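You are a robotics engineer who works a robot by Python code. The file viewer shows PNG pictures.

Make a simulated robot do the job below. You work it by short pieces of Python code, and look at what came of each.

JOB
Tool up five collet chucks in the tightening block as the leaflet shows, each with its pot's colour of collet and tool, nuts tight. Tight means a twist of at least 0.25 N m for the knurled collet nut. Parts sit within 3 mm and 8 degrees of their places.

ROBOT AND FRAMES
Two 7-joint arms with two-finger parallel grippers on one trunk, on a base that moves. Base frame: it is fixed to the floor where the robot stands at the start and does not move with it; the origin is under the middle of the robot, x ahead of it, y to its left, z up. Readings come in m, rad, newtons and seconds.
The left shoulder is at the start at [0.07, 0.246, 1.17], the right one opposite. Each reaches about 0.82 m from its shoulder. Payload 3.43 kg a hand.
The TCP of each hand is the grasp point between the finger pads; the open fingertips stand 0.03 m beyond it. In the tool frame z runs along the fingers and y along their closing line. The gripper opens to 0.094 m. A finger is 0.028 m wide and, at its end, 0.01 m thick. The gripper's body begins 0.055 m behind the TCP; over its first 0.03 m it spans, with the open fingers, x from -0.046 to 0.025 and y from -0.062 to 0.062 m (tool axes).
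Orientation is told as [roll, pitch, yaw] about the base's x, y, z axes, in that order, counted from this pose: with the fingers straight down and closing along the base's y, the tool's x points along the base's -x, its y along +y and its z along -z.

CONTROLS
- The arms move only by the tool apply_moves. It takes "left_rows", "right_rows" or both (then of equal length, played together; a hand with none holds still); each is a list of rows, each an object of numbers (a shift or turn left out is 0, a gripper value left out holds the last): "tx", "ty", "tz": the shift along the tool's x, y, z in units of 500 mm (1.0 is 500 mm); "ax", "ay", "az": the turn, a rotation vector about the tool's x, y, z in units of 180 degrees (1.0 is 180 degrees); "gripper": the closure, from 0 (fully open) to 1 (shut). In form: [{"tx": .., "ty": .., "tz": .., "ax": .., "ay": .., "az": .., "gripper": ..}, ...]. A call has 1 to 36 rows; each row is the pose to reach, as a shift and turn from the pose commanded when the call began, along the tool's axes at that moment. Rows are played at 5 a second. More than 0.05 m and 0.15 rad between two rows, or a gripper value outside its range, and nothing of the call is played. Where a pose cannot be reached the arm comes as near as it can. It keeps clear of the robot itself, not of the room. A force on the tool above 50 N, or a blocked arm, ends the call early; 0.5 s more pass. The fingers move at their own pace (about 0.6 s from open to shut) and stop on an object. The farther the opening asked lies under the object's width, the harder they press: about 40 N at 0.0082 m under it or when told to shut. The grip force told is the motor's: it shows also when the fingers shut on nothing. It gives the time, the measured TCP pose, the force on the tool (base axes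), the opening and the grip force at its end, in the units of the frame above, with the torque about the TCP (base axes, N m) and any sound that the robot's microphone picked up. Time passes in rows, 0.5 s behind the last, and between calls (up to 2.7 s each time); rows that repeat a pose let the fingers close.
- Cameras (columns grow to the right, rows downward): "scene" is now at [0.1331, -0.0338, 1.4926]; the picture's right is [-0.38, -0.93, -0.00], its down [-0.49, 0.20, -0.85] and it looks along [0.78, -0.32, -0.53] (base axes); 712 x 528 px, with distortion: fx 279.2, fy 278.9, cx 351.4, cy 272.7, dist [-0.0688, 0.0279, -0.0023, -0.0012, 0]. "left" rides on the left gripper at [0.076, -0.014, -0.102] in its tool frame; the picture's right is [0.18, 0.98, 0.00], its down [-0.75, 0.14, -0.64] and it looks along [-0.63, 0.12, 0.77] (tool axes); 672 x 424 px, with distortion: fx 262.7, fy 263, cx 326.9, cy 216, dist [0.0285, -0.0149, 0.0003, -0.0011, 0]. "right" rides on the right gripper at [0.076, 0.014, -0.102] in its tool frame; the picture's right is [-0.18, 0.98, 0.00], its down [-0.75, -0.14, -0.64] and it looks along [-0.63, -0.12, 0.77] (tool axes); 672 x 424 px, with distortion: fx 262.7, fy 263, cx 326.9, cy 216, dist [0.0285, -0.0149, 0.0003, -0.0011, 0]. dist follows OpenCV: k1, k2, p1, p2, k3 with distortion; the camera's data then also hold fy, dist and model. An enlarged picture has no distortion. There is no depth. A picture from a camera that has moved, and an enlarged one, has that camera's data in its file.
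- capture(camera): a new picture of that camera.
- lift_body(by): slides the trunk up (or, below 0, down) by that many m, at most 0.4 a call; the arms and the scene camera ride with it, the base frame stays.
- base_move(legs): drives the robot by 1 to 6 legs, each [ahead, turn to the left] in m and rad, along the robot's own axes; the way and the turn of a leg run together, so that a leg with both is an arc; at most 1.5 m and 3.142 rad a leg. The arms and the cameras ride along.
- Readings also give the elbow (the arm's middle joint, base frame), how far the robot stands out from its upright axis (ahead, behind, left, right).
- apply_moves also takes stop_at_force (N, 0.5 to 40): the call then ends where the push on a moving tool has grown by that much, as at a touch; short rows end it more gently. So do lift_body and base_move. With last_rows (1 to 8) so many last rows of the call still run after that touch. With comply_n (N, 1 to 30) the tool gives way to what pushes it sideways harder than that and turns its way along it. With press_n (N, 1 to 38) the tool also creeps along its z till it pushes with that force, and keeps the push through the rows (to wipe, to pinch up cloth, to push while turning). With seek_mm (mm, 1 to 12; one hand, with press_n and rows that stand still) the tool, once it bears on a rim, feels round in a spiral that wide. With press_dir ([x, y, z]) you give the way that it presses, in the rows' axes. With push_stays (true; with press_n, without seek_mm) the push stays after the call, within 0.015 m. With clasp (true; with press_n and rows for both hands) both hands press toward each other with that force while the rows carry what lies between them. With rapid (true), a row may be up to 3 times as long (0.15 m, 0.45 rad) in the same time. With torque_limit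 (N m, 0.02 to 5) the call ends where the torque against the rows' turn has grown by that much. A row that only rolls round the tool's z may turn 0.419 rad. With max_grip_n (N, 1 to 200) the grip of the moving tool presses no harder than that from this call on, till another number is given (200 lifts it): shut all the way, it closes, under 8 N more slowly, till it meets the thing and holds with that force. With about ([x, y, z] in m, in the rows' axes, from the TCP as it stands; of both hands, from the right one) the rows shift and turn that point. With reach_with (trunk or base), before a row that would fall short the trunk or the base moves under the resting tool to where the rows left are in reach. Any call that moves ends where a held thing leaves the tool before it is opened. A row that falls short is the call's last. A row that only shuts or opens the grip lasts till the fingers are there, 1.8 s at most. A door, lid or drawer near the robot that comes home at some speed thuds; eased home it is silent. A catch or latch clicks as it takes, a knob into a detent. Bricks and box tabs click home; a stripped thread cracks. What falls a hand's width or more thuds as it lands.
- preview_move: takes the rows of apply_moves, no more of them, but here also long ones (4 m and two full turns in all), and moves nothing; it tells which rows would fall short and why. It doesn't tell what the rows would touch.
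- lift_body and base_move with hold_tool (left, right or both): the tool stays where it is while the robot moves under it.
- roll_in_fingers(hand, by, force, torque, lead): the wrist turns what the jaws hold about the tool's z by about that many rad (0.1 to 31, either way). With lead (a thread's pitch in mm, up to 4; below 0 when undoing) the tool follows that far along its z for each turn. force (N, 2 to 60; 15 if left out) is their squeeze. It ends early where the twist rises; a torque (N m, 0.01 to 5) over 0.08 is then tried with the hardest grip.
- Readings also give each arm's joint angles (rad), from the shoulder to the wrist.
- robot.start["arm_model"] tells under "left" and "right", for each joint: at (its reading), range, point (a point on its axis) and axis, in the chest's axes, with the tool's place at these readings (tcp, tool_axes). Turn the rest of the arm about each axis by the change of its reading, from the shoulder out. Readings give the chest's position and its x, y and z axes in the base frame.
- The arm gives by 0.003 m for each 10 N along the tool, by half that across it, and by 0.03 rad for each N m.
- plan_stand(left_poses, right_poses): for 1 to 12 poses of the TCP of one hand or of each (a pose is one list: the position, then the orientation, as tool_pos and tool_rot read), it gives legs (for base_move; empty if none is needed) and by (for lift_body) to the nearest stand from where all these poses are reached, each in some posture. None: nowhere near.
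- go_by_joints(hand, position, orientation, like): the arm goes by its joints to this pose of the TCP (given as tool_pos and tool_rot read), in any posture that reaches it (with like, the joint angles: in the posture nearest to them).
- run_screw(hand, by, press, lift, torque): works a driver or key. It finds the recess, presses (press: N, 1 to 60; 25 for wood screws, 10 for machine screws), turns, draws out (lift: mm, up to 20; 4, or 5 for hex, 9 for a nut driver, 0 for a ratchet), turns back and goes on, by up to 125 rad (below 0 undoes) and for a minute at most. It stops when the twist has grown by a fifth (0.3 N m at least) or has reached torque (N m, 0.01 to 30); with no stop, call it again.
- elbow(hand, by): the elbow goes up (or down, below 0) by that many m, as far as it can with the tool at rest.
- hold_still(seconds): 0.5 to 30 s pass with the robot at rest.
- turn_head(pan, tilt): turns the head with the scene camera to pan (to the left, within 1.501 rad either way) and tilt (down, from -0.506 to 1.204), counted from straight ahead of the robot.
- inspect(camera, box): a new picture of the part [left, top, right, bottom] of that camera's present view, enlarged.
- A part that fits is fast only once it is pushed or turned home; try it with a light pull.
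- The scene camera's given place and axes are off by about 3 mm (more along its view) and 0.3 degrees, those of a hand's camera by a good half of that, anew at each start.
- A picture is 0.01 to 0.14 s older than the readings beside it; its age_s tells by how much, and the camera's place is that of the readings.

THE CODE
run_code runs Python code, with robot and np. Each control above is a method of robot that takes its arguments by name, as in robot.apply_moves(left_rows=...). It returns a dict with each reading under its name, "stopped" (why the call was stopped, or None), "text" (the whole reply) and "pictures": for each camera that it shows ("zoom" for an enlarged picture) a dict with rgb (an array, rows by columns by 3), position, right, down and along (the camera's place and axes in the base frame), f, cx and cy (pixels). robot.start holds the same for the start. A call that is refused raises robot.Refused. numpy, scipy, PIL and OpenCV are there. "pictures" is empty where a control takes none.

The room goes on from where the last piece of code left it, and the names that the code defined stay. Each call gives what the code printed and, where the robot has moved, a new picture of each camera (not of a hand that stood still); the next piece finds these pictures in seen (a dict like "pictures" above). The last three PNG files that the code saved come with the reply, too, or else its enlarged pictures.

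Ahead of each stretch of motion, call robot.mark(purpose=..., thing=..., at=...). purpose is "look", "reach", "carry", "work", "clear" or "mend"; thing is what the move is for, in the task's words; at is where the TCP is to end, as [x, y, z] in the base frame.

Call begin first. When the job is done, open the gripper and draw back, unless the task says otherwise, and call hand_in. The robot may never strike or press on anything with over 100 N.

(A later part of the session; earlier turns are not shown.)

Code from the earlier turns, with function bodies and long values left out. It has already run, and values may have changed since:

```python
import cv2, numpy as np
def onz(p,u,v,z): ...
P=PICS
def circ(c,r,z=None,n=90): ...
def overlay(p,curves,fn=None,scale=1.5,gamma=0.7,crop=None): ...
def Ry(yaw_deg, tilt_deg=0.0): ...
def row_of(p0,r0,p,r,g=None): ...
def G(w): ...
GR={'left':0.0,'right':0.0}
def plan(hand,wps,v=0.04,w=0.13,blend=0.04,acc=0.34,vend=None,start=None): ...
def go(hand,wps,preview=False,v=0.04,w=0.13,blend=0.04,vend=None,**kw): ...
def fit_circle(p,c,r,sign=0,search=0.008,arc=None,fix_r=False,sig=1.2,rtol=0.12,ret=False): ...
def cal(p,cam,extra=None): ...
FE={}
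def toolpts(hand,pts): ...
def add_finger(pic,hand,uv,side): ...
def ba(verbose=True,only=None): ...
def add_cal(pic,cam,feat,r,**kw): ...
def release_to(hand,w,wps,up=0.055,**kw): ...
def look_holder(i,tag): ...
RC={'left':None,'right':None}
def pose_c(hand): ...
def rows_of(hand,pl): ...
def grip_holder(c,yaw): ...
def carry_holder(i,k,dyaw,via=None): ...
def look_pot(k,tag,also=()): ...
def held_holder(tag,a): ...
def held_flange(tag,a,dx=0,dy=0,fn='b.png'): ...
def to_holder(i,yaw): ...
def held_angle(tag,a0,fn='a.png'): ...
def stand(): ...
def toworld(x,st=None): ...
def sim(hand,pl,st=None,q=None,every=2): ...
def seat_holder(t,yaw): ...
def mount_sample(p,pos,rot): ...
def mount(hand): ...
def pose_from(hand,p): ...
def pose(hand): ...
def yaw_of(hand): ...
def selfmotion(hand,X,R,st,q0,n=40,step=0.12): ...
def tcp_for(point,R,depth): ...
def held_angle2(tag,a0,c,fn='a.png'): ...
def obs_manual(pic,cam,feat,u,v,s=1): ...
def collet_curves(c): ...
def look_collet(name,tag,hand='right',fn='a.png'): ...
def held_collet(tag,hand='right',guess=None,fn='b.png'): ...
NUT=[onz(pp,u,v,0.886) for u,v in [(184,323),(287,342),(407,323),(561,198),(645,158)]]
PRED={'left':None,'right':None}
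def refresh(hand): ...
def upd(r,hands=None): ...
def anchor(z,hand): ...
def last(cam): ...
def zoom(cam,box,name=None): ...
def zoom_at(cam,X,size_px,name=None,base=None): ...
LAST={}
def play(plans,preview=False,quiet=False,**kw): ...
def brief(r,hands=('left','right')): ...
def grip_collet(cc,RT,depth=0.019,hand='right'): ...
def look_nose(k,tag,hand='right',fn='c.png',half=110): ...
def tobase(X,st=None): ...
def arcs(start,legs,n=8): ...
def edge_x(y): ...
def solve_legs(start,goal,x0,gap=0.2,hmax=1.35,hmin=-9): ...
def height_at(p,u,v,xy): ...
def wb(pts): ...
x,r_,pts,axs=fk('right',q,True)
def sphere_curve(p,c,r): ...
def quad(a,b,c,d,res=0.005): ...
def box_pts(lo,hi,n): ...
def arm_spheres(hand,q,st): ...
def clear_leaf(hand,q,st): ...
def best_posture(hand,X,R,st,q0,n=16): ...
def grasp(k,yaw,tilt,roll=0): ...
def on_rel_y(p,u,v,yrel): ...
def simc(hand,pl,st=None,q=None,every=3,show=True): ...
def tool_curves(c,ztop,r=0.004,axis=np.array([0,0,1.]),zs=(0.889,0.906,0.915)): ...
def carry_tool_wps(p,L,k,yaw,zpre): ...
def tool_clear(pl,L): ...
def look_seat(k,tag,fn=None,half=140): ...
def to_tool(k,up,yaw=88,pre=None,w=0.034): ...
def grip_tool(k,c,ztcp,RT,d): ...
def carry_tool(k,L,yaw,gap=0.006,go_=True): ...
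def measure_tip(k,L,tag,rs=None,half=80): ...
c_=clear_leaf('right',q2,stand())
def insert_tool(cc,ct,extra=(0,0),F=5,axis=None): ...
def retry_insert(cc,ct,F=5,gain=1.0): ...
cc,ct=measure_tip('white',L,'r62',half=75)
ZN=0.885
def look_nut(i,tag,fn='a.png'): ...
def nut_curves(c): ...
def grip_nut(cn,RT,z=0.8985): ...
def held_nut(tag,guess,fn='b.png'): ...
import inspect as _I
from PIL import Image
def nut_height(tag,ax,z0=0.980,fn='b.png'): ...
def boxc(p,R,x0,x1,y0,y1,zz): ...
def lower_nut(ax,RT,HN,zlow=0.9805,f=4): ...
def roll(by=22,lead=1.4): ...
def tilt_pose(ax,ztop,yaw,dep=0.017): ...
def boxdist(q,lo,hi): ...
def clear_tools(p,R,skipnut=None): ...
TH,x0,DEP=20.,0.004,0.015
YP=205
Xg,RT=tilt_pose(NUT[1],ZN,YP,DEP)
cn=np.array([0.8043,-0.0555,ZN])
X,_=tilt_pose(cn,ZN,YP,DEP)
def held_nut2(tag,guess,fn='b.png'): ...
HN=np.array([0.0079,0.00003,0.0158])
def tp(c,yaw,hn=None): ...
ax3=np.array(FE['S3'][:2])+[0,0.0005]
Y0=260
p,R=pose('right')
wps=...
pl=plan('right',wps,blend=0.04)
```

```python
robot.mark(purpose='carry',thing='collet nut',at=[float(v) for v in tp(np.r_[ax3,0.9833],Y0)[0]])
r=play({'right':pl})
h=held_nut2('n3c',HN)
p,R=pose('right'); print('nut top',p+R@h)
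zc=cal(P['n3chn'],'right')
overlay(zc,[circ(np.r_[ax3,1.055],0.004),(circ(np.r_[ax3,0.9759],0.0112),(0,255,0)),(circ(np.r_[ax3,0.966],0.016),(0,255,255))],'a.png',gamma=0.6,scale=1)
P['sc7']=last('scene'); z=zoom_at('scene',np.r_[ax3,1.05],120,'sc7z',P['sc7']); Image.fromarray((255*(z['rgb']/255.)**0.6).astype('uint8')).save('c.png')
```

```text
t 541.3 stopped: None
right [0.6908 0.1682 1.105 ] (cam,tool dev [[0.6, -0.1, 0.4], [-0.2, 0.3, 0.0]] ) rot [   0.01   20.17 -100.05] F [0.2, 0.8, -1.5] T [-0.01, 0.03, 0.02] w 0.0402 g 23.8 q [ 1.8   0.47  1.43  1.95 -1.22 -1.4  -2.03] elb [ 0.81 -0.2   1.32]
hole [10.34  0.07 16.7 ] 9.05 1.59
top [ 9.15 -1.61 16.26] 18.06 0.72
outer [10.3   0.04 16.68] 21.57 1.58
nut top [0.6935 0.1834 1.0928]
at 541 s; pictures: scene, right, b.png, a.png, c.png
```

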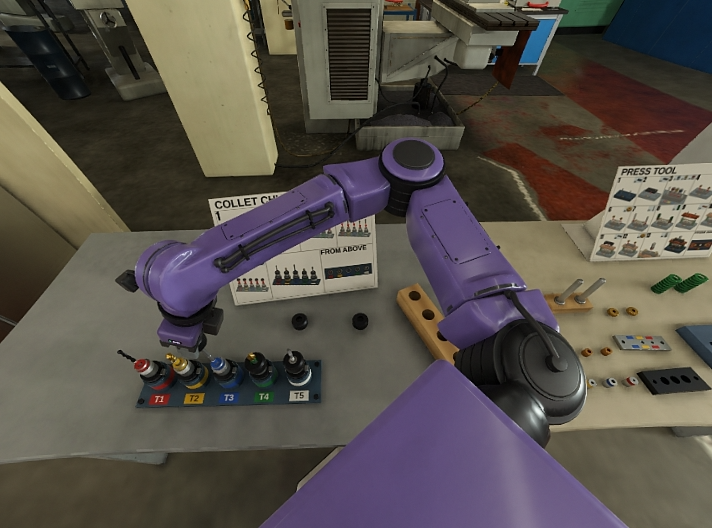

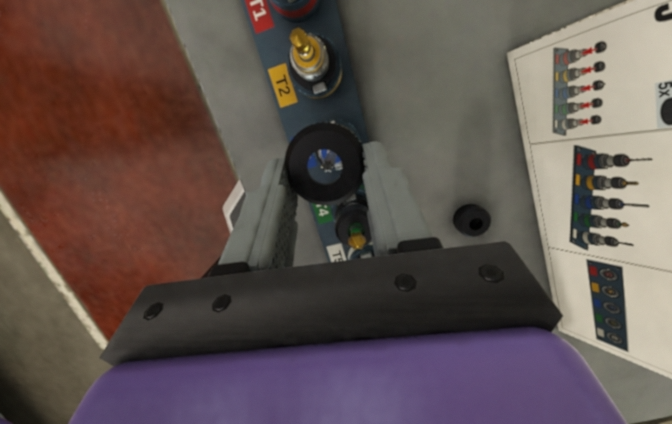

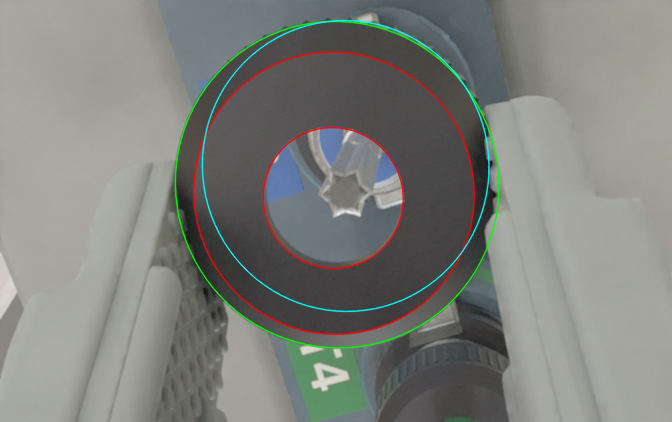

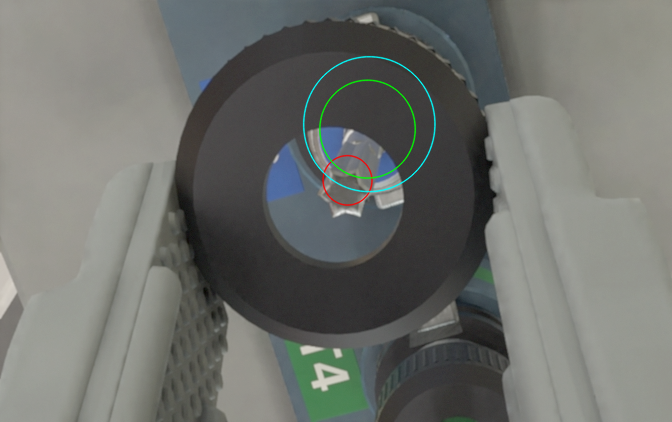

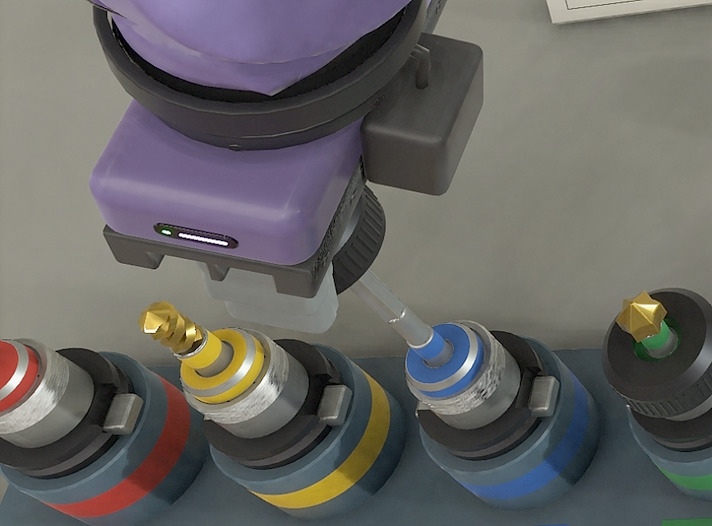

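```python
zc=cal(P['n3chn'],'right')
ct=onz(zc,[345,193],1.055) if True else None
c_,r_,s_=fit_circle(zc,np.r_[ax3,0.9759],0.0112,search=0.002,arc=(190,300),rtol=0.01); print('reamer top',ct,'collet',c_,r_,s_)
HN=np.array([0.0103,0.00005,0.0167]); RT=Ry(Y0,-TH)
axm=np.array([0.6919,0.1793])
r=lower_nut(axm,RT,HN)
h=held_nut2('n3d',HN)
```

```text
Traceback (most recent call last):
  File "code139", line 2, in <module>
    ct=onz(zc,[345,193],1.055) if True else None
       ~~~^^^^^^^^^^^^^^^^^^^^
TypeError: onz() missing 1 required positional argument: 'z'
at 541 s; pictures: none, as the robot has not moved
```

```python
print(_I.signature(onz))
ct=onz(zc,345,193,1.055)
c_,r_,s_=fit_circle(zc,np.r_[ax3,0.9759],0.0112,search=0.002,arc=(190,300),rtol=0.01); print('reamer top',ct,'collet',c_,r_,s_)
overlay(zc,[circ(c_,r_),circ(np.ravel(ct),0.004)],'a.png',gamma=0.6,scale=1)
```

```text
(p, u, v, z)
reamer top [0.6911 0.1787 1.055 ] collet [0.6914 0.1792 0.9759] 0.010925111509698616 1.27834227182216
at 541 s; pictures: a.png
```

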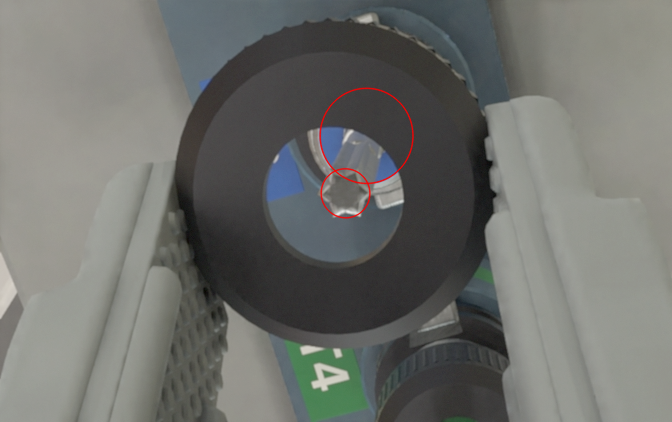

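```python
h=held_nut2('n3c2',np.array([0.0103,0.00005,0.0167]))
HN=h.copy(); RT=Ry(Y0,-TH)
axm=np.array([0.6914,0.1790])
r=lower_nut(axm,RT,HN)
h=held_nut2('n3d',HN)
```

```text
hole [10.34  0.08 16.71] 9.04 1.62
top [10.35  0.05 16.72] 18.04 1.09
outer [10.31  0.05 16.7 ] 21.59 1.59
t 547.1 stopped: stopped in row 27 (right hand): the force on the tool changed by as much as was asked; the commanded pose now lies on the row's line, as far along as the tool got
right [0.6898 0.1646 0.9964] (cam,tool dev [[-0.1, -1.1, 1.0], [0.1, 1.1, -1.0]] ) rot [  -0.06   20.2  -100.05] F [0.5, 1.8, -1.4] T [0.02, -0.01, 0.03] w 0.0402 g 23.5 q [ 1.6   0.46  1.31  1.95 -1.55 -1.26 -2.01] elb [ 0.81 -0.2   1.25]
nut top [0.6926 0.1798 0.9842]
hole [10.62  0.29 16.82] 8.66 1.13
top [10.31  0.04 16.7 ] 18.04 0.95
outer [10.27  0.01 16.69] 21.61 1.34
at 547 s; pictures: scene, right, b.png
```

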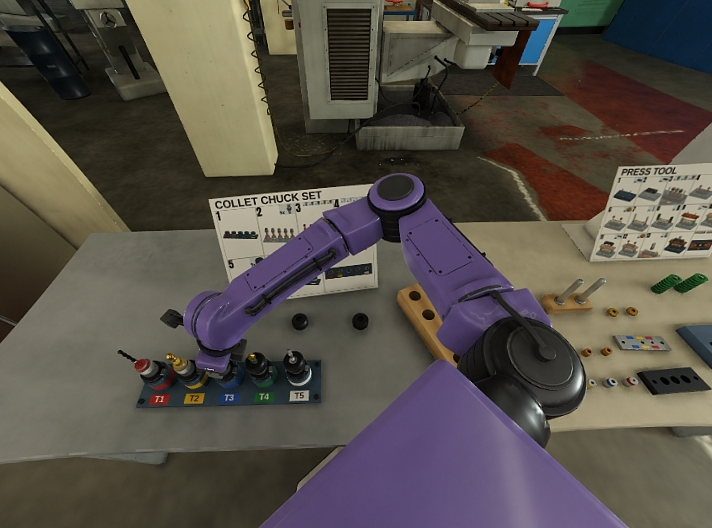

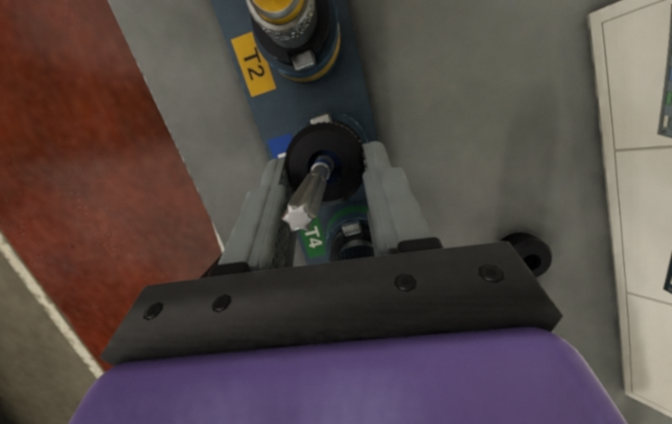

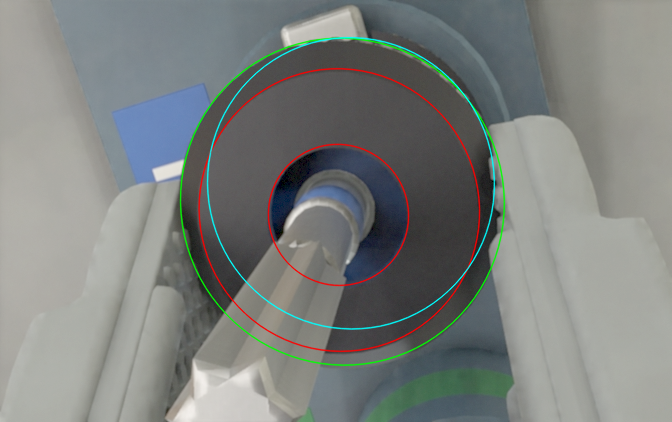

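```python
UPT=np.array([np.sin(np.radians(TH)),0,-np.cos(np.radians(TH))])
def ease(total,step=0.13,acc=0.34):
    s=np.linspace(0,abs(total)/step,2001); sm=(s[1:]+s[:-1])/2
    sp=np.minimum(1,np.minimum(np.sqrt(2*acc*sm),np.sqrt(2*acc*(s[-1]-sm)))); t=np.r_[0,np.cumsum(np.diff(s)/sp)]; N=int(np.ceil(t[-1]))
    return np.interp(np.linspace(0,t[-1],N+1)[1:],t,s)/s[-1]
def cone_row(ang,shift,g):
    rv=-UPT*ang/np.pi; t=np.array(shift)/0.5
    return dict(tx=float(t[0]),ty=float(t[1]),tz=float(t[2]),ax=float(rv[0]),ay=float(rv[1]),az=float(rv[2]),gripper=float(g))
def axis_torque(r,hn):
    p,R=pose('right'); F=np.array(r.get('right_mean force',r['right_wrist_force'])); T=np.array(r['right_torque'])
    return float((T+np.cross(-(R@hn),F))[2])
def stroke(deg,hn,lim=0.2,step=0.13,sink=0.0015,**kw):
    a=np.radians(deg); rows=[cone_row(a*u,-UPT*sink*a*u/(2*np.pi),GR['right']) for u in ease(a,step)]
    y0=yaw_of('right'); r=upd(robot.apply_moves(right_rows=rows,about=[float(v) for v in hn],torque_limit=lim,**kw)); LAST['r']=r; RC['right']=None; PRED['right']=None
    brief(r,('right',)); print('turned',round((y0-yaw_of('right'))%360,1),'axis torque',round(axis_torque(r,hn),3)); return r
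HN=np.array([0.0103,0.00003,0.0167])
robot.mark(purpose='work',thing='collet nut',at=[float(v) for v in tp(np.r_[axm,0.9835],120)[0]])
a=np.radians(140)
print(robot.preview_move(right_rows=[row_of(*pose('right'),*tp(np.r_[axm,0.984],260-140*u),GR['right']) for u in ease(a)])['text'])
r=stroke(140,HN)
h=held_nut2('n3e',HN)
```

```text
every row is in reach
t 552.0 stopped: None
right [0.6848 0.1932 0.9949] (cam,tool dev [[-0.9, 0.4, 0.3], [0.9, -0.4, -0.3]] ) rot [ -0.09  20.04 120.06] F [1.4, 1.3, -3.1] T [0.04, -0.01, 0.07] w 0.0402 g 23.8 q [ 1.83 -0.17  1.02  1.29 -0.66 -1.74  0.33] elb [ 0.72 -0.05  1.31]
turned 139.9 axis torque 0.041
hole [10.47 -0.03 16.76] 8.86 1.11
top [10.18  0.06 16.66] 18.03 0.9
outer [10.36  0.19 16.72] 21.66 1.23
at 552 s; pictures: scene, right, b.png
```

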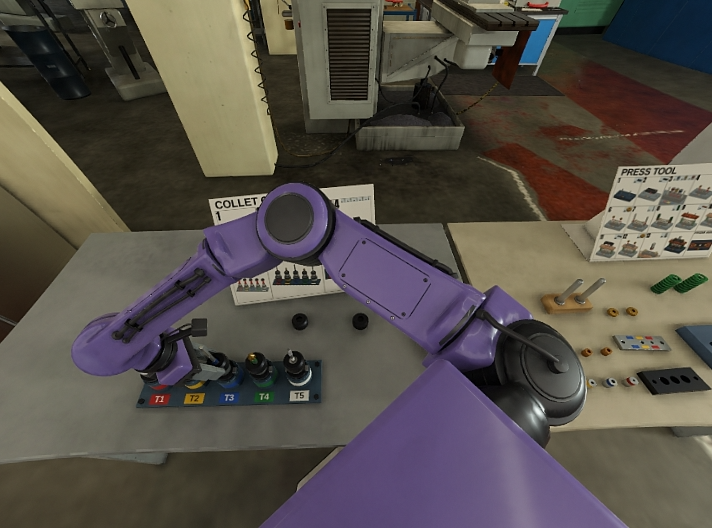

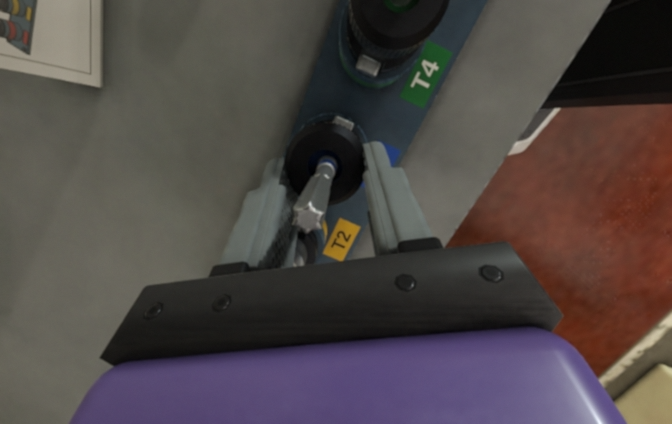

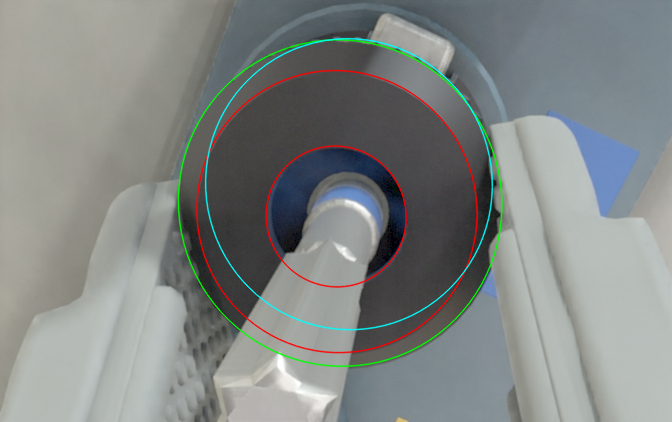

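```python
HN2=np.array([0.0083,0,0.0152])
def back(deg,hn,hn2,grip=20,step=0.145):
    a=-np.radians(deg); t=np.array(hn)-hn2; us=ease(a,step)
    rows=[cone_row(0,[0,0,0],G(0.054))]+[cone_row(a*u,t*u,G(0.054) if i<len(us)-2 else G(0.049)) for i,u in enumerate(us)]+[cone_row(a,t,G(0.03))]
    r=upd(robot.apply_moves(right_rows=rows,about=[float(v) for v in hn2],max_grip_n=grip)); LAST['r']=r; RC['right']=None; PRED['right']=None; GR['right']=G(0.03)
    brief(r,('right',)); return r
robot.mark(purpose='work',thing='collet nut',at=[float(v) for v in tp(np.r_[axm,0.9825],120,HN2)[0]])
r=back(140,np.array([0.0103,0.0001,0.0167]),HN2)
h=held_nut2('n3f',HN2,'a.png')
assert not r['stopped'] and r['right_grasp_force']>12 and np.linalg.norm(h-HN2)<0.0015
r=stroke(140,h)
h=held_nut2('n3g',HN2); p,R=pose('right'); print('nut top',p+R@h)
```

```text
t 557.7 stopped: None
right [0.689  0.1676 0.9954] (cam,tool dev [[-0.0, -0.9, -0.5], [0.0, 0.9, 0.5]] ) rot [   0.05   19.94 -100.13] F [0.8, 0.5, 1.1] T [0.03, 0.12, -0.03] w 0.0404 g 20.5 q [ 1.62  0.45  1.3   1.94 -1.53 -1.25 -2.01] elb [ 0.81 -0.2   1.26]
hole [ 9.8   0.35 15.75] 8.6 1.15
top [ 9.45  0.16 15.62] 17.95 0.95
outer [ 9.42  0.18 15.61] 21.5 1.34
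Traceback (most recent call last):
  File "code143", line 10, in <module>
    assert not r['stopped'] and r['right_grasp_force']>12 and np.linalg.norm(h-HN2)<0.0015
           ^^^^^^^^^^^^^^^^^^^^^^^^^^^^^^^^^^^^^^^^^^^^^^^^^^^^^^^^^^^^^^^^^^^^^^^^^^^^^^^
AssertionError
at 558 s; pictures: scene, right, a.png
```

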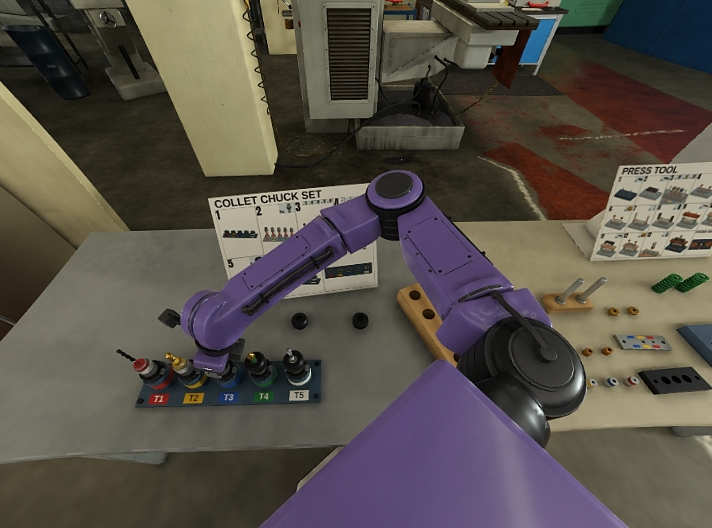

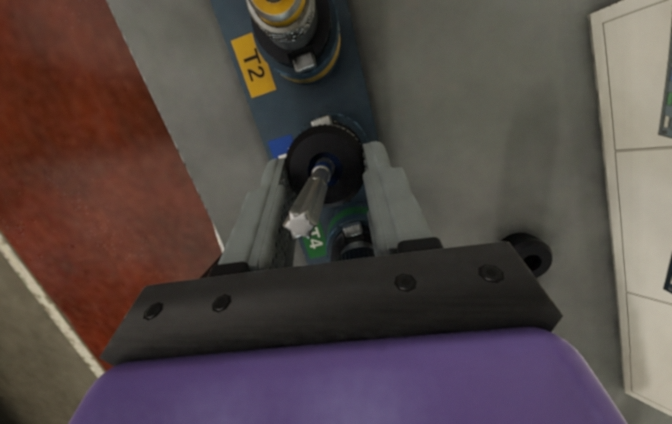

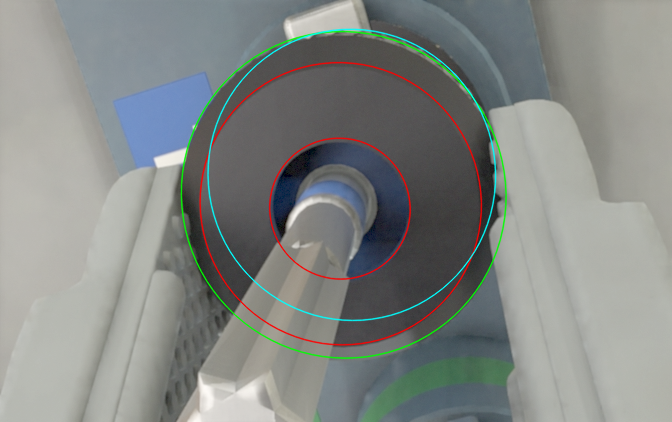

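```python
def nut_in_hand(tag,guess,fn=None):
    P[tag]=last('right'); p,R=pose('right'); c=p+R@guess
    z=zoom_at('right',c-[0,0,0.006],170,tag+'hn',P[tag]); zc=cal(z,'right'); o=np.array(zc['position'])
    c3,r3,s3=fit_circle(zc,c-[0,0,0.005],0.0215,search=0.0025,rtol=0.04); c3=o+(c3-o)*0.0216/r3+[0,0,0.005]
    c2,r2,s2=fit_circle(zc,c3,0.018,search=0.0008,rtol=0.02); c2=o+(c2-o)*0.01804/r2
    cm=(c2+c3)/2 if np.linalg.norm(c2-c3)<0.0012 else c3
    print('nut in hand',np.round(R.T@(c3-p)*1000,2),np.round(R.T@(c2-p)*1000,2),'top',np.round(cm,4))
    if fn: overlay(zc,nut_curves(cm),fn,gamma=0.5,scale=1)
    return R.T@(cm-p)
h=nut_in_hand('n3f',np.array([0.0094,0,0.0156]))
r=stroke(140,h)
h=nut_in_hand('n3g',h,'b.png')
```

```text
nut in hand [ 9.11  0.12 16.11] [ 9.1   0.08 16.21] top [0.6916 0.1814 0.9833]
t 562.5 stopped: None
right [0.6856 0.1922 0.9949] (cam,tool dev [[-0.4, -0.4, 0.2], [0.4, 0.4, -0.2]] ) rot [  0.17  19.86 120.26] F [-0.4, -0.1, 1.1] T [0.05, 0.01, 0.06] w 0.0404 g 20.5 q [ 1.82 -0.16  1.04  1.29 -0.66 -1.75  0.34] elb [ 0.72 -0.05  1.31]
turned 139.6 axis torque 0.066
nut in hand [ 9.7   0.44 15.5 ] [ 8.94  0.09 16.37] top [0.6924 0.1795 0.9836]
at 562 s; pictures: scene, right, b.png
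```

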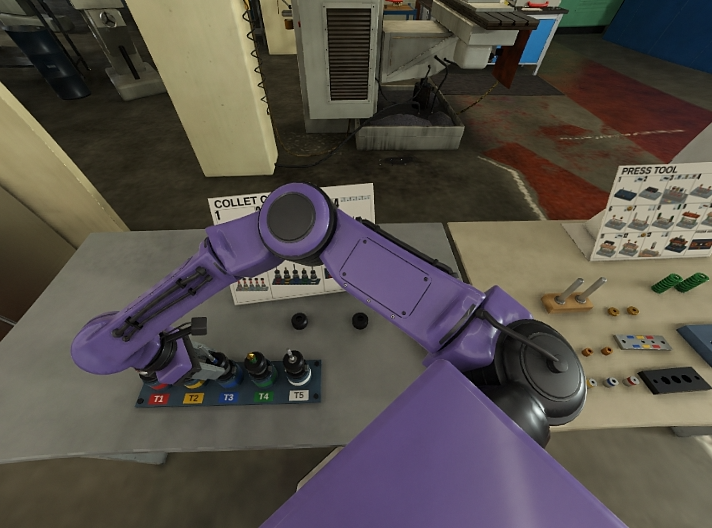

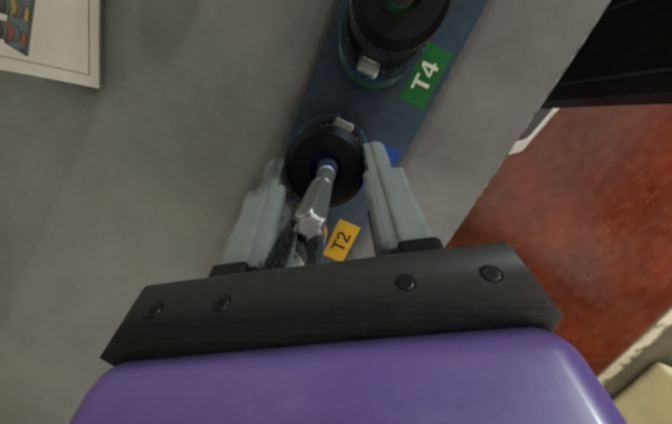

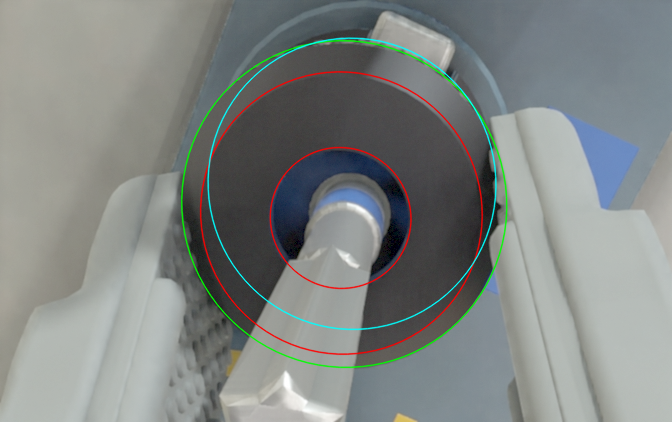

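```python
h=np.array([0.0090,0.0001,0.0163]); tot=280
for i in range(3):
    r=back(140,h,HN2)
    assert not r['stopped'] and r['right_grasp_force']>12
    h=nut_in_hand('n3h%d'%i,HN2+[0.0005,0,0.0005],'a.png')
    assert np.linalg.norm(h-HN2)<0.003
    r=stroke(140,h); tot+=140
    if r['stopped']: break
nut_in_hand('n3i',h,'b.png')
```

```text
t 568.0 stopped: None
right [0.6896 0.1666 0.9939] (cam,tool dev [[0.4, -0.7, -0.0], [-0.4, 0.7, 0.0]] ) rot [   0.12   19.75 -100.1 ] F [0.5, -1.0, 0.4] T [-0.01, 0.08, -0.03] w 0.0405 g 15.8 q [ 1.6   0.45  1.31  1.93 -1.54 -1.26 -2.01] elb [ 0.81 -0.19  1.25]
nut in hand [ 8.4   0.15 15.43] [ 8.53  0.11 15.28] top [0.6921 0.1795 0.9823]
t 572.7 stopped: None
right [0.6857 0.192  0.9927] (cam,tool dev [[-0.5, -0.2, -0.1], [0.5, 0.2, 0.1]] ) rot [  0.13  19.99 120.15] F [-1.1, -0.9, 2.2] T [-0.01, 0.05, 0.0] w 0.0402 g 19.9 q [ 1.8  -0.15  1.04  1.29 -0.69 -1.76  0.34] elb [ 0.72 -0.05  1.31]
turned 139.8 axis torque 0.018
t 579.4 stopped: None
right [0.6907 0.1678 0.9931] (cam,tool dev [[-0.3, -0.8, 0.9], [0.3, 0.8, -0.9]] ) rot [  0.16  19.98 -99.8 ] F [-1.8, 0.1, -0.4] T [-0.04, 0.03, 0.01] w 0.0402 g 20.1 q [ 1.58  0.45  1.32  1.93 -1.55 -1.26 -2.02] elb [ 0.81 -0.19  1.25]
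nut in hand [ 8.25  0.16 15.06] [ 8.35  0.11 14.98] top [0.6931 0.1805 0.9819]
t 584.4 stopped: None
right [0.6855 0.1917 0.9928] (cam,tool dev [[-0.3, -0.1, 0.2], [0.3, 0.1, -0.2]] ) rot [  0.28  20.12 119.98] F [-3.5, -0.8, 0.0] T [0.02, 0.03, -0.03] w 0.0402 g 20.1 q [ 1.8  -0.15  1.04  1.29 -0.68 -1.76  0.34] elb [ 0.72 -0.05  1.31]
turned 140.2 axis torque 0.015
t 589.9 stopped: None
right [0.6906 0.1674 0.9924] (cam,tool dev [[-0.8, -0.4, 0.0], [0.8, 0.4, -0.0]] ) rot [ -0.02  19.8  -99.95] F [-2.5, -0.5, -0.1] T [0.01, 0.02, 0.07] w 0.0402 g 15.0 q [ 1.56  0.45  1.33  1.92 -1.55 -1.28 -2.02] elb [ 0.81 -0.19  1.25]
nut in hand [ 8.48  0.19 14.81] [ 8.54  0.19 14.76] top [0.6931 0.1802 0.9814]
t 594.7 stopped: None
right [0.6859 0.1921 0.9917] (cam,tool dev [[-0.5, -0.1, 0.1], [0.5, 0.1, -0.1]] ) rot [  0.44  19.97 119.84] F [-3.8, -0.3, -0.9] T [-0.01, 0.11, 0.0] w 0.0402 g 20.0 q [ 1.79 -0.15  1.05  1.28 -0.69 -1.77  0.36] elb [ 0.72 -0.05  1.3 ]
turned 140.2 axis torque 0.045
nut in hand [ 9.19  0.49 14.09] [ 8.4   0.15 14.88] top [0.6921 0.1804 0.9811]
at 595 s; pictures: scene, a.png, b.png
```

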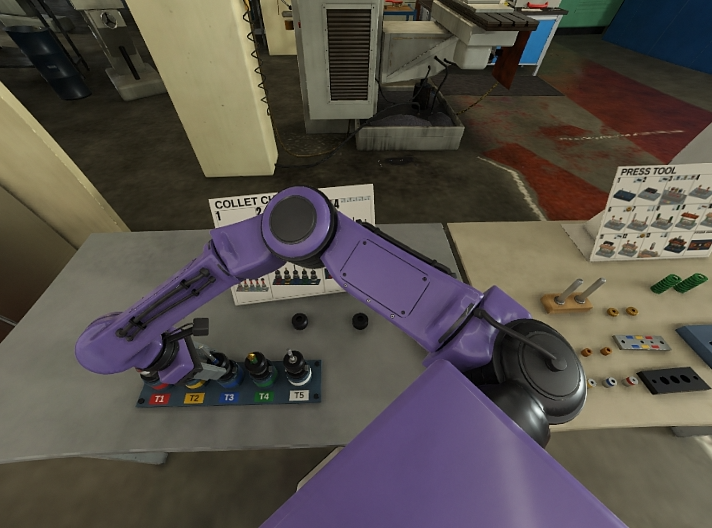

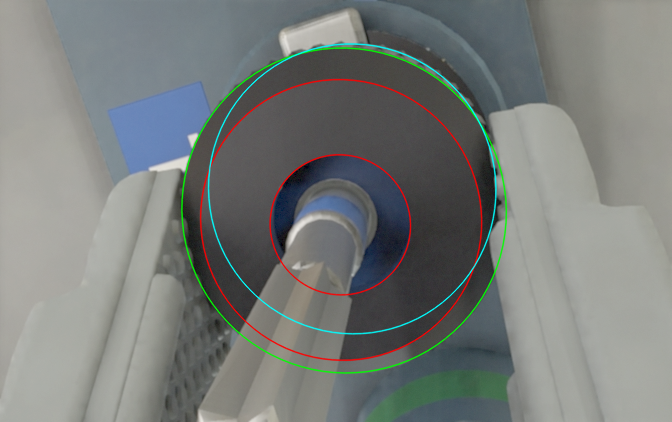

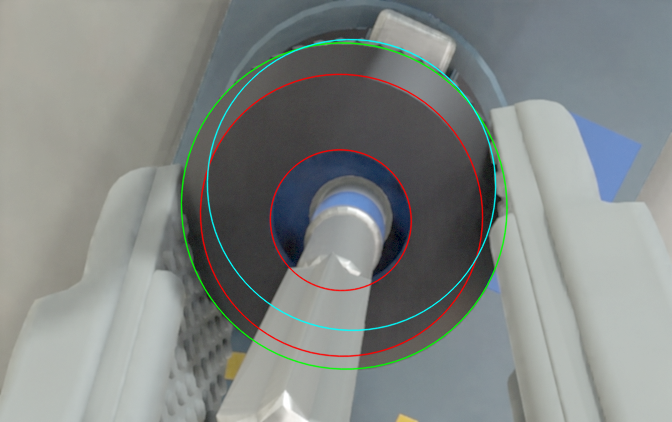

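```python
h=np.array([0.0085,0.00015,0.0148])
for i in range(3):
    p,R=pose('right'); F=np.array(LAST['r']['right_wrist_force']); corr=R.T@np.r_[np.clip(F[:2]*0.00015,-0.0007,0.0007),0]
    r=back(140,h+corr,HN2,grip=16)
    assert not r['stopped'] and r['right_grasp_force']>10
    h=nut_in_hand('n3j%d'%i,HN2,'a.png')
    assert np.linalg.norm(h-HN2)<0.003
    r=stroke(140,h,lim=0.2,step=0.11 if i==0 else 0.08); tot+=140
    if r['stopped']: break
nut_in_hand('n3k',h,'b.png')
```

```text
t 601.0 stopped: None
right [0.6902 0.167  0.9922] (cam,tool dev [[-0.7, -0.3, -0.1], [0.7, 0.3, 0.1]] ) rot [  0.07  19.79 -99.88] F [-2.0, -1.4, -0.2] T [-0.01, 0.01, 0.0] w 0.0404 g 14.3 q [ 1.56  0.45  1.33  1.92 -1.55 -1.28 -2.02] elb [ 0.81 -0.19  1.24]
nut in hand [ 8.65  0.19 15.11] [ 8.76  0.18 14.99] top [0.6927 0.18   0.981 ]
t 606.3 stopped: None
right [0.6855 0.1917 0.9918] (cam,tool dev [[-0.5, 0.0, -0.0], [0.5, -0.0, 0.0]] ) rot [  0.27  20.15 120.39] F [-1.8, 0.7, -0.2] T [0.0, 0.03, -0.01] w 0.0404 g 14.2 q [ 1.79 -0.15  1.05  1.29 -0.69 -1.77  0.35] elb [ 0.72 -0.05  1.31]
turned 139.7 axis torque 0.006
t 612.6 stopped: None
right [0.6895 0.1674 0.9921] (cam,tool dev [[-0.3, -0.9, 0.2], [0.3, 0.9, -0.2]] ) rot [  0.02  19.87 -99.92] F [0.3, -0.3, 0.3] T [-0.03, 0.04, -0.08] w 0.0415 g 13.8 q [ 1.56  0.45  1.33  1.92 -1.55 -1.28 -2.02] elb [ 0.81 -0.19  1.25]
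nut in hand [ 7.7   0.04 15.35] [ 7.83  0.11 15.22] top [0.6918 0.1797 0.9803]
t 619.8 stopped: None
right [0.6859 0.1916 0.9915] (cam,tool dev [[-0.3, -0.5, 0.2], [0.3, 0.5, -0.2]] ) rot [  0.14  20.16 120.13] F [-2.2, 0.5, 0.3] T [0.0, -0.03, -0.01] w 0.0404 g 14.2 q [ 1.78 -0.14  1.06  1.29 -0.7  -1.78  0.36] elb [ 0.72 -0.05  1.3 ]
turned 139.9 axis torque 0.011
t 625.5 stopped: None
right [0.6887 0.1664 0.992 ] (cam,tool dev [[-1.5, -0.7, 0.7], [1.5, 0.7, -0.7]] ) rot [  0.1   19.95 -99.87] F [1.2, 0.3, 0.2] T [0.01, 0.04, -0.05] w 0.0411 g 13.1 q [ 1.56  0.45  1.34  1.93 -1.55 -1.28 -2.01] elb [ 0.81 -0.2   1.24]
nut in hand [ 8.03 -0.03 15.49] [ 8.14  0.04 15.31] top [0.6909 0.1791 0.9803]
t 632.6 stopped: None
right [0.6855 0.1929 0.9912] (cam,tool dev [[-0.2, -0.0, -0.4], [0.2, 0.0, 0.4]] ) rot [  0.16  20.01 120.35] F [2.0, 2.7, 0.2] T [0.05, 0.04, 0.2] w 0.0406 g 13.7 q [ 1.79 -0.14  1.06  1.29 -0.7  -1.77  0.36] elb [ 0.72 -0.05  1.3 ]
turned 139.8 axis torque 0.16
nut in hand [ 9.32  0.4  14.87] [ 8.56  0.11 15.57] top [0.6921 0.181  0.98  ]
at 633 s; pictures: scene, a.png, b.png
```

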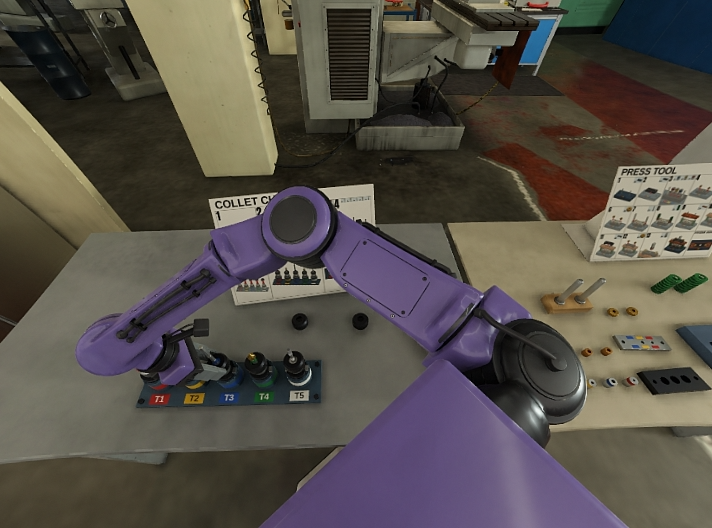

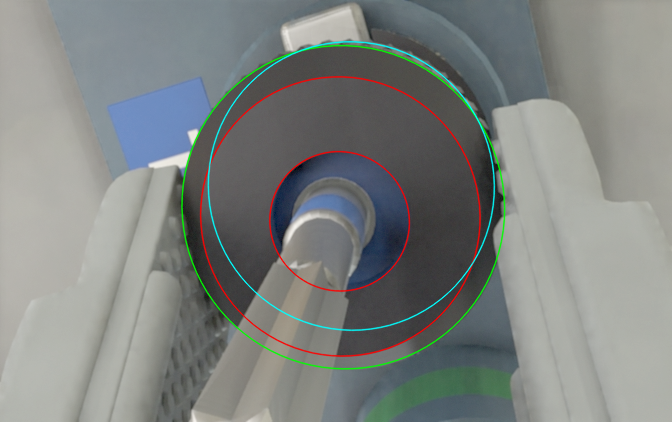

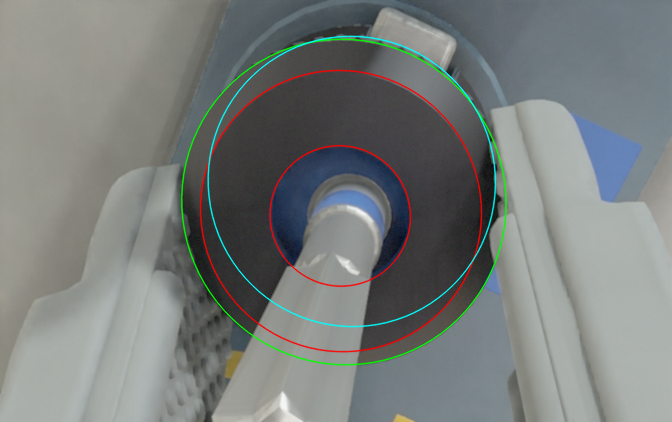

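```python
h=np.array([0.0086,0.0001,0.0155])
r=back(100,h,np.array([0.0080,0,0.0146]),grip=40)
assert not r['stopped']
h=nut_in_hand('n3l',HN2,'a.png'); print('axis torque before',axis_torque(r,h))
assert np.linalg.norm(h-HN2)<0.003
r=stroke(100,h,lim=0.4,step=0.055)
nut_in_hand('n3m',h,'b.png')
```

```text
t 637.0 stopped: None
right [0.6818 0.1714 0.9893] (cam,tool dev [[-0.4, -0.9, -0.4], [0.4, 0.9, 0.4]] ) rot [   0.26   19.94 -139.84] F [-0.5, 1.5, 1.1] T [-0.01, -0.03, -0.06] w 0.0422 g 39.7 q [ 1.63  0.28  1.27  1.88 -1.52 -1.52 -1.09] elb [ 0.79 -0.15  1.27]
nut in hand [ 8.41  0.05 14.8 ] [ 8.49  0.14 14.75] top [0.6918 0.1796 0.9783]
axis torque before -0.07916329324893964
t 639.5 stopped: stopped in row 9 (right hand): the torque grew by the amount asked; the commanded pose is now the measured one
right [0.6792 0.1759 0.9907] (cam,tool dev [[-0.0, -0.4, -0.1], [0.0, 0.4, 0.1]] ) rot [  -0.27   19.97 -160.53] F [-1.0, -0.1, 0.1] T [0.08, 0.07, 0.0] w 0.0401 g 38.7 q [ 1.68  0.17  1.23  1.8  -1.4  -1.6  -0.7 ] elb [ 0.78 -0.12  1.28]
turned 20.7 axis torque -0.003
nut in hand [ 8.93 -0.   15.16] [ 9.    0.06 15.03] top [0.6919 0.1804 0.9795]
at 639 s; pictures: scene, right, a.png, b.png
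```

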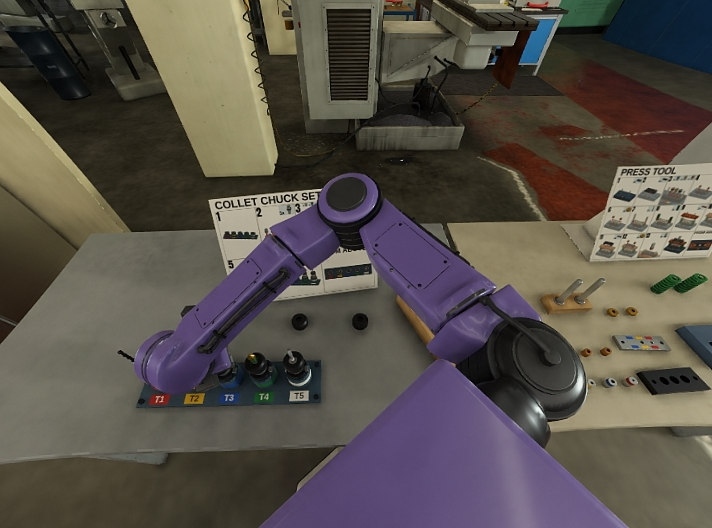

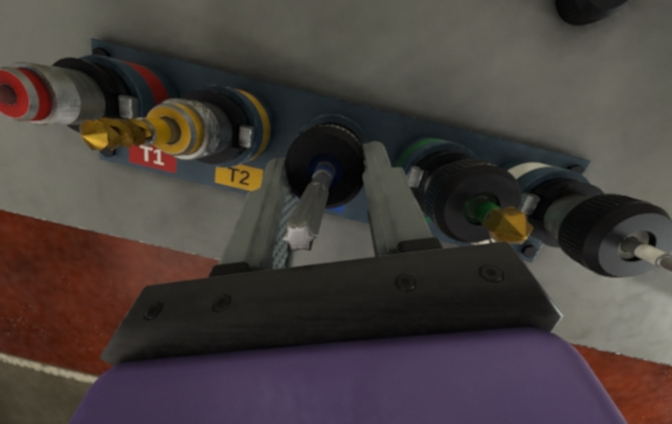

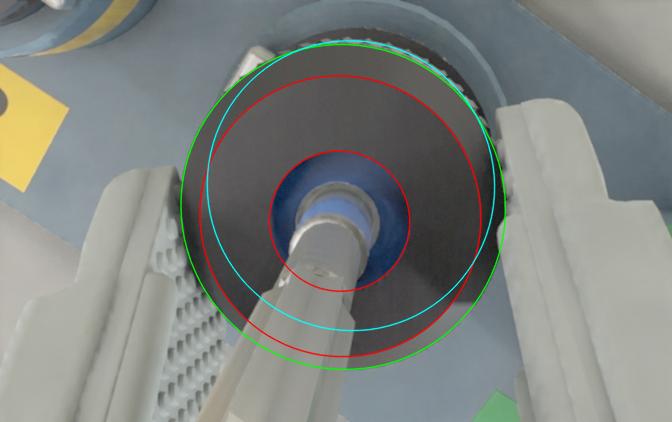

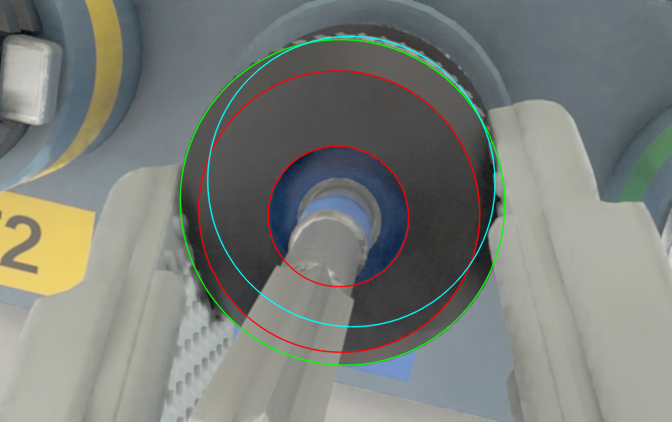

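```python
h=np.array([0.009,0.00003,0.0151])
rows=[cone_row(np.radians(a),[0,0,0],GR['right']) for a in (1,2,3,4,4,4)]
y0=yaw_of('right'); r=upd(robot.apply_moves(right_rows=rows,about=[float(v) for v in h],torque_limit=0.65)); LAST['r']=r; RC['right']=None; PRED['right']=None
brief(r,('right',)); print('turned',round(y0-yaw_of('right'),1),'axis torque',round(axis_torque(r,h),3), r.get('right_mean force'))
```

```text
t 641.5 stopped: None
right [0.6791 0.1765 0.9902] (cam,tool dev [[-0.7, 0.4, 0.2], [0.7, -0.4, -0.2]] ) rot [  -0.28   20.12 -163.41] F [1.3, 0.5, 0.1] T [0.05, -0.01, 0.5] w 0.0401 g 38.5 q [ 1.7   0.15  1.22  1.78 -1.38 -1.61 -0.66] elb [ 0.78 -0.11  1.28]
turned 2.9 axis torque 0.481 [0.88, 1.75, 0.59]
at 642 s; pictures: scene
```

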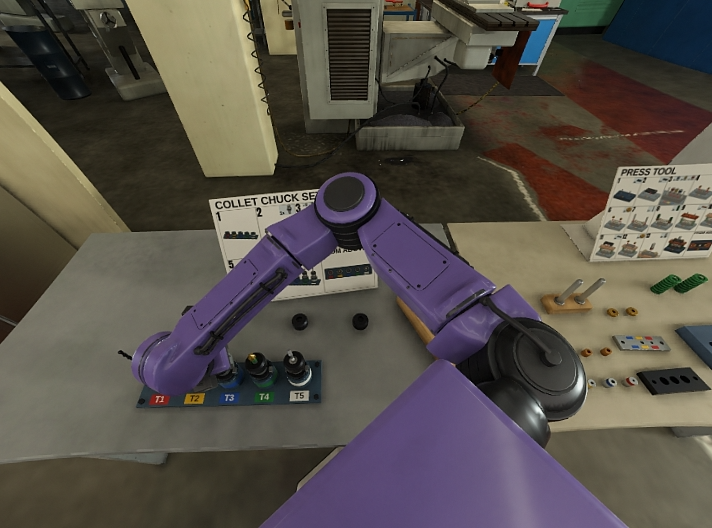

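```python
p,R=pose('right'); RT=Ry(150); gr0=GR['right']
wps=[(p+[0.004,-0.004,0.115],R,None),([0.775,0.06,1.10],Ry(178,-11),None),(np.r_[NUT[2][:2]+[0,0.008],0.985],RT,None),(np.r_[NUT[2][:2],0.94],RT,None)]
pl=release_to('right',0.058,wps,up=0.07,blend=0.035)
simc('right',pl,every=2); play({'right':pl},preview=True)
for X_,R_,g in pl: print(np.round(X_,3),{k:float(v) for k,v in clear_tools(X_,R_,skipnut=3).items()})
```

```text
0 [0.679 0.176 0.99 ] err 0.0000 q [ 1.7   0.16  1.21  1.79 -1.38 -1.61 -0.65] elbow [ 0.778 -0.114  1.283] clear 0.224
2 [0.679 0.176 1.016] err 0.0000 q [ 1.74  0.17  1.25  1.81 -1.32 -1.64 -0.66] elbow [ 0.778 -0.118  1.298] clear 0.236
4 [0.681 0.174 1.084] err 0.0000 q [ 1.87  0.21  1.33  1.84 -1.14 -1.73 -0.68] elbow [ 0.777 -0.132  1.336] clear 0.269
6 [0.722 0.125 1.103] err 0.0000 q [ 1.92  0.42  1.32  1.93 -1.03 -1.75 -0.66] elbow [ 0.797 -0.19   1.345] clear 0.250
8 [0.768 0.065 1.098] err 0.0000 q [ 1.93  0.65  1.28  2.01 -0.98 -1.76 -0.65] elbow [ 0.809 -0.256  1.337] clear 0.213
10 [0.788 0.001 1.066] err 0.0000 q [ 1.9   0.89  1.21  2.14 -1.05 -1.71 -0.62] elbow [ 0.808 -0.323  1.314] clear 0.180
12 [ 0.801 -0.063  1.029] err 0.0000 q [ 1.86  1.14  1.14  2.23 -1.15 -1.66 -0.62] elbow [ 0.79  -0.389  1.287] clear 0.150
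14 [ 0.815 -0.127  0.991] err 0.0000 q [ 1.8   1.38  1.08  2.25 -1.24 -1.6  -0.69] elbow [ 0.755 -0.447  1.262] clear 0.121
16 [ 0.818 -0.145  0.946] err 0.0000 q [ 1.71  1.4   1.03  2.22 -1.38 -1.47 -0.75] elbow [ 0.75  -0.453  1.253] clear 0.097
17 [ 0.818 -0.147  0.94 ] err 0.0001 q [ 1.7   1.4   1.02  2.21 -1.4  -1.45 -0.76] elbow [ 0.75  -0.452  1.252] clear 0.094
min clear 0.094
18 rows; every row is in reach
[0.679 0.176 0.99 ] {1: 97.9, 2: 16.2, 3: 4.9, 4: 8.6, 5: 86.8}
[0.679 0.176 0.997] {1: 97.9, 2: 16.4, 3: 5.1, 4: 12.8, 5: 88.3}
[0.679 0.176 1.016] {1: 98.8, 2: 20.9, 3: 18.6, 4: 14.8, 5: 91.8}
[0.679 0.176 1.046] {1: 107.5, 2: 32.9, 3: 23.7, 4: 27.4, 5: 102.3}
[0.681 0.174 1.084] {1: 119.2, 2: 53.0, 3: 21.8, 4: 42.6, 5: 112.6}
[0.698 0.154 1.104] {1: 143.4, 2: 80.5, 3: 13.1, 4: 54.0, 5: 100.8}
[0.722 0.125 1.103] {1: 175.1, 2: 103.8, 3: 22.9, 4: 58.3, 5: 81.6}
[0.746 0.096 1.102] {1: 205.3, 2: 133.9, 3: 57.9, 4: 71.6, 5: 74.8}
[0.768 0.065 1.098] {1: 234.1, 2: 167.1, 3: 94.5, 4: 82.2, 5: 79.9}
[0.781 0.033 1.084] {1: 257.9, 2: 193.9, 3: 113.9, 4: 91.6, 5: 85.4}
[0.788 0.001 1.066] {1: 282.5, 2: 214.9, 3: 131.8, 4: 105.4, 5: 93.7}
[ 0.795 -0.031  1.047] {1: 309.9, 2: 238.2, 3: 156.5, 4: 117.6, 5: 90.9}
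[ 0.801 -0.063  1.029] {1: 335.2, 2: 261.8, 3: 185.7, 4: 132.6, 5: 96.9}
[ 0.808 -0.095  1.01 ] {1: 362.6, 2: 287.5, 3: 218.1, 4: 155.5, 5: 112.1}
[ 0.815 -0.127  0.991] {1: 391.6, 2: 315.7, 3: 249.6, 4: 179.7, 5: 132.0}
[ 0.818 -0.142  0.965] {1: 403.8, 2: 327.1, 3: 264.5, 4: 186.5, 5: 134.9}
[ 0.818 -0.145  0.946] {1: 405.6, 2: 328.4, 3: 267.5, 4: 186.1, 5: 132.3}
[ 0.818 -0.147  0.94 ] {1: 406.4, 2: 329.1, 3: 268.6, 4: 186.3, 5: 131.1}
at 642 s; pictures: scene
```

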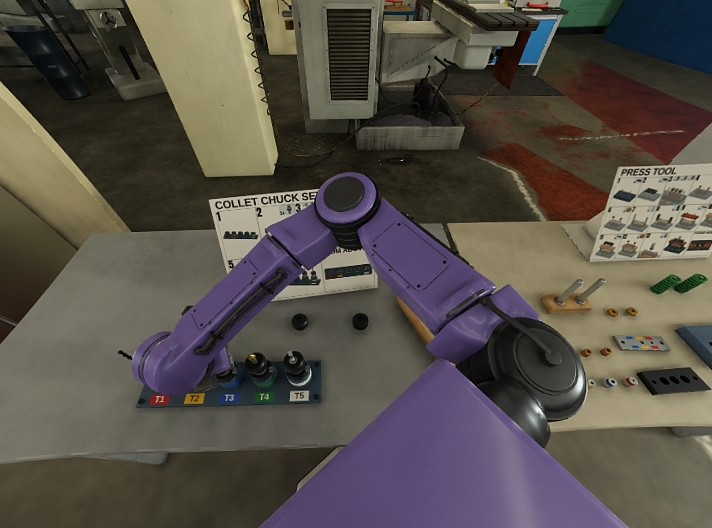

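```python
wps=[(p+[0.004,-0.004,0.125],R,None),([0.775,0.06,1.105],Ry(178,-11),None),(np.r_[NUT[2][:2]+[0,0.008],0.985],RT,None),(np.r_[NUT[2][:2],0.94],RT,None)]
pl=release_to('right',0.058,wps,up=0.07,blend=0.035)
robot.mark(purpose='reach',thing='collet nut',at=[float(v) for v in np.r_[NUT[2][:2],0.898]])
r=play({'right':pl})
cn=look_nut(2,'n2a')
p,R=pose('right'); print('nut in tool',np.round(R.T@(cn-p)*1000,1))
P['sc8']=last('scene'); z=zoom_at('scene',np.r_[FE['S3'][:2],0.99],230,'sc8z',P['sc8']); Image.fromarray((255*(z['rgb']/255.)**0.6).astype('uint8')).save('c.png')
```

```text
t 645.8 stopped: None
right [ 0.8116 -0.1465  0.9405] (cam,tool dev [[-0.5, -0.8, 1.1], [0.5, 0.8, -1.1]] ) rot [  0.11  -0.01 149.02] F [-0.4, -0.4, 0.2] T [-0.01, 0.02, 0.0] w 0.0582 g 0.0 q [ 1.74  1.39  0.97  2.22 -1.4  -1.44 -0.72] elb [ 0.75 -0.45  1.25]
nut [ 0.8169 -0.145   0.885 ] 8.96 1.98 [ 0.8169 -0.145   0.885 ] 18.1 0.95
nut in tool [ 3.8 -4.1 55.5]
at 646 s; pictures: scene, right, a.png, c.png
```

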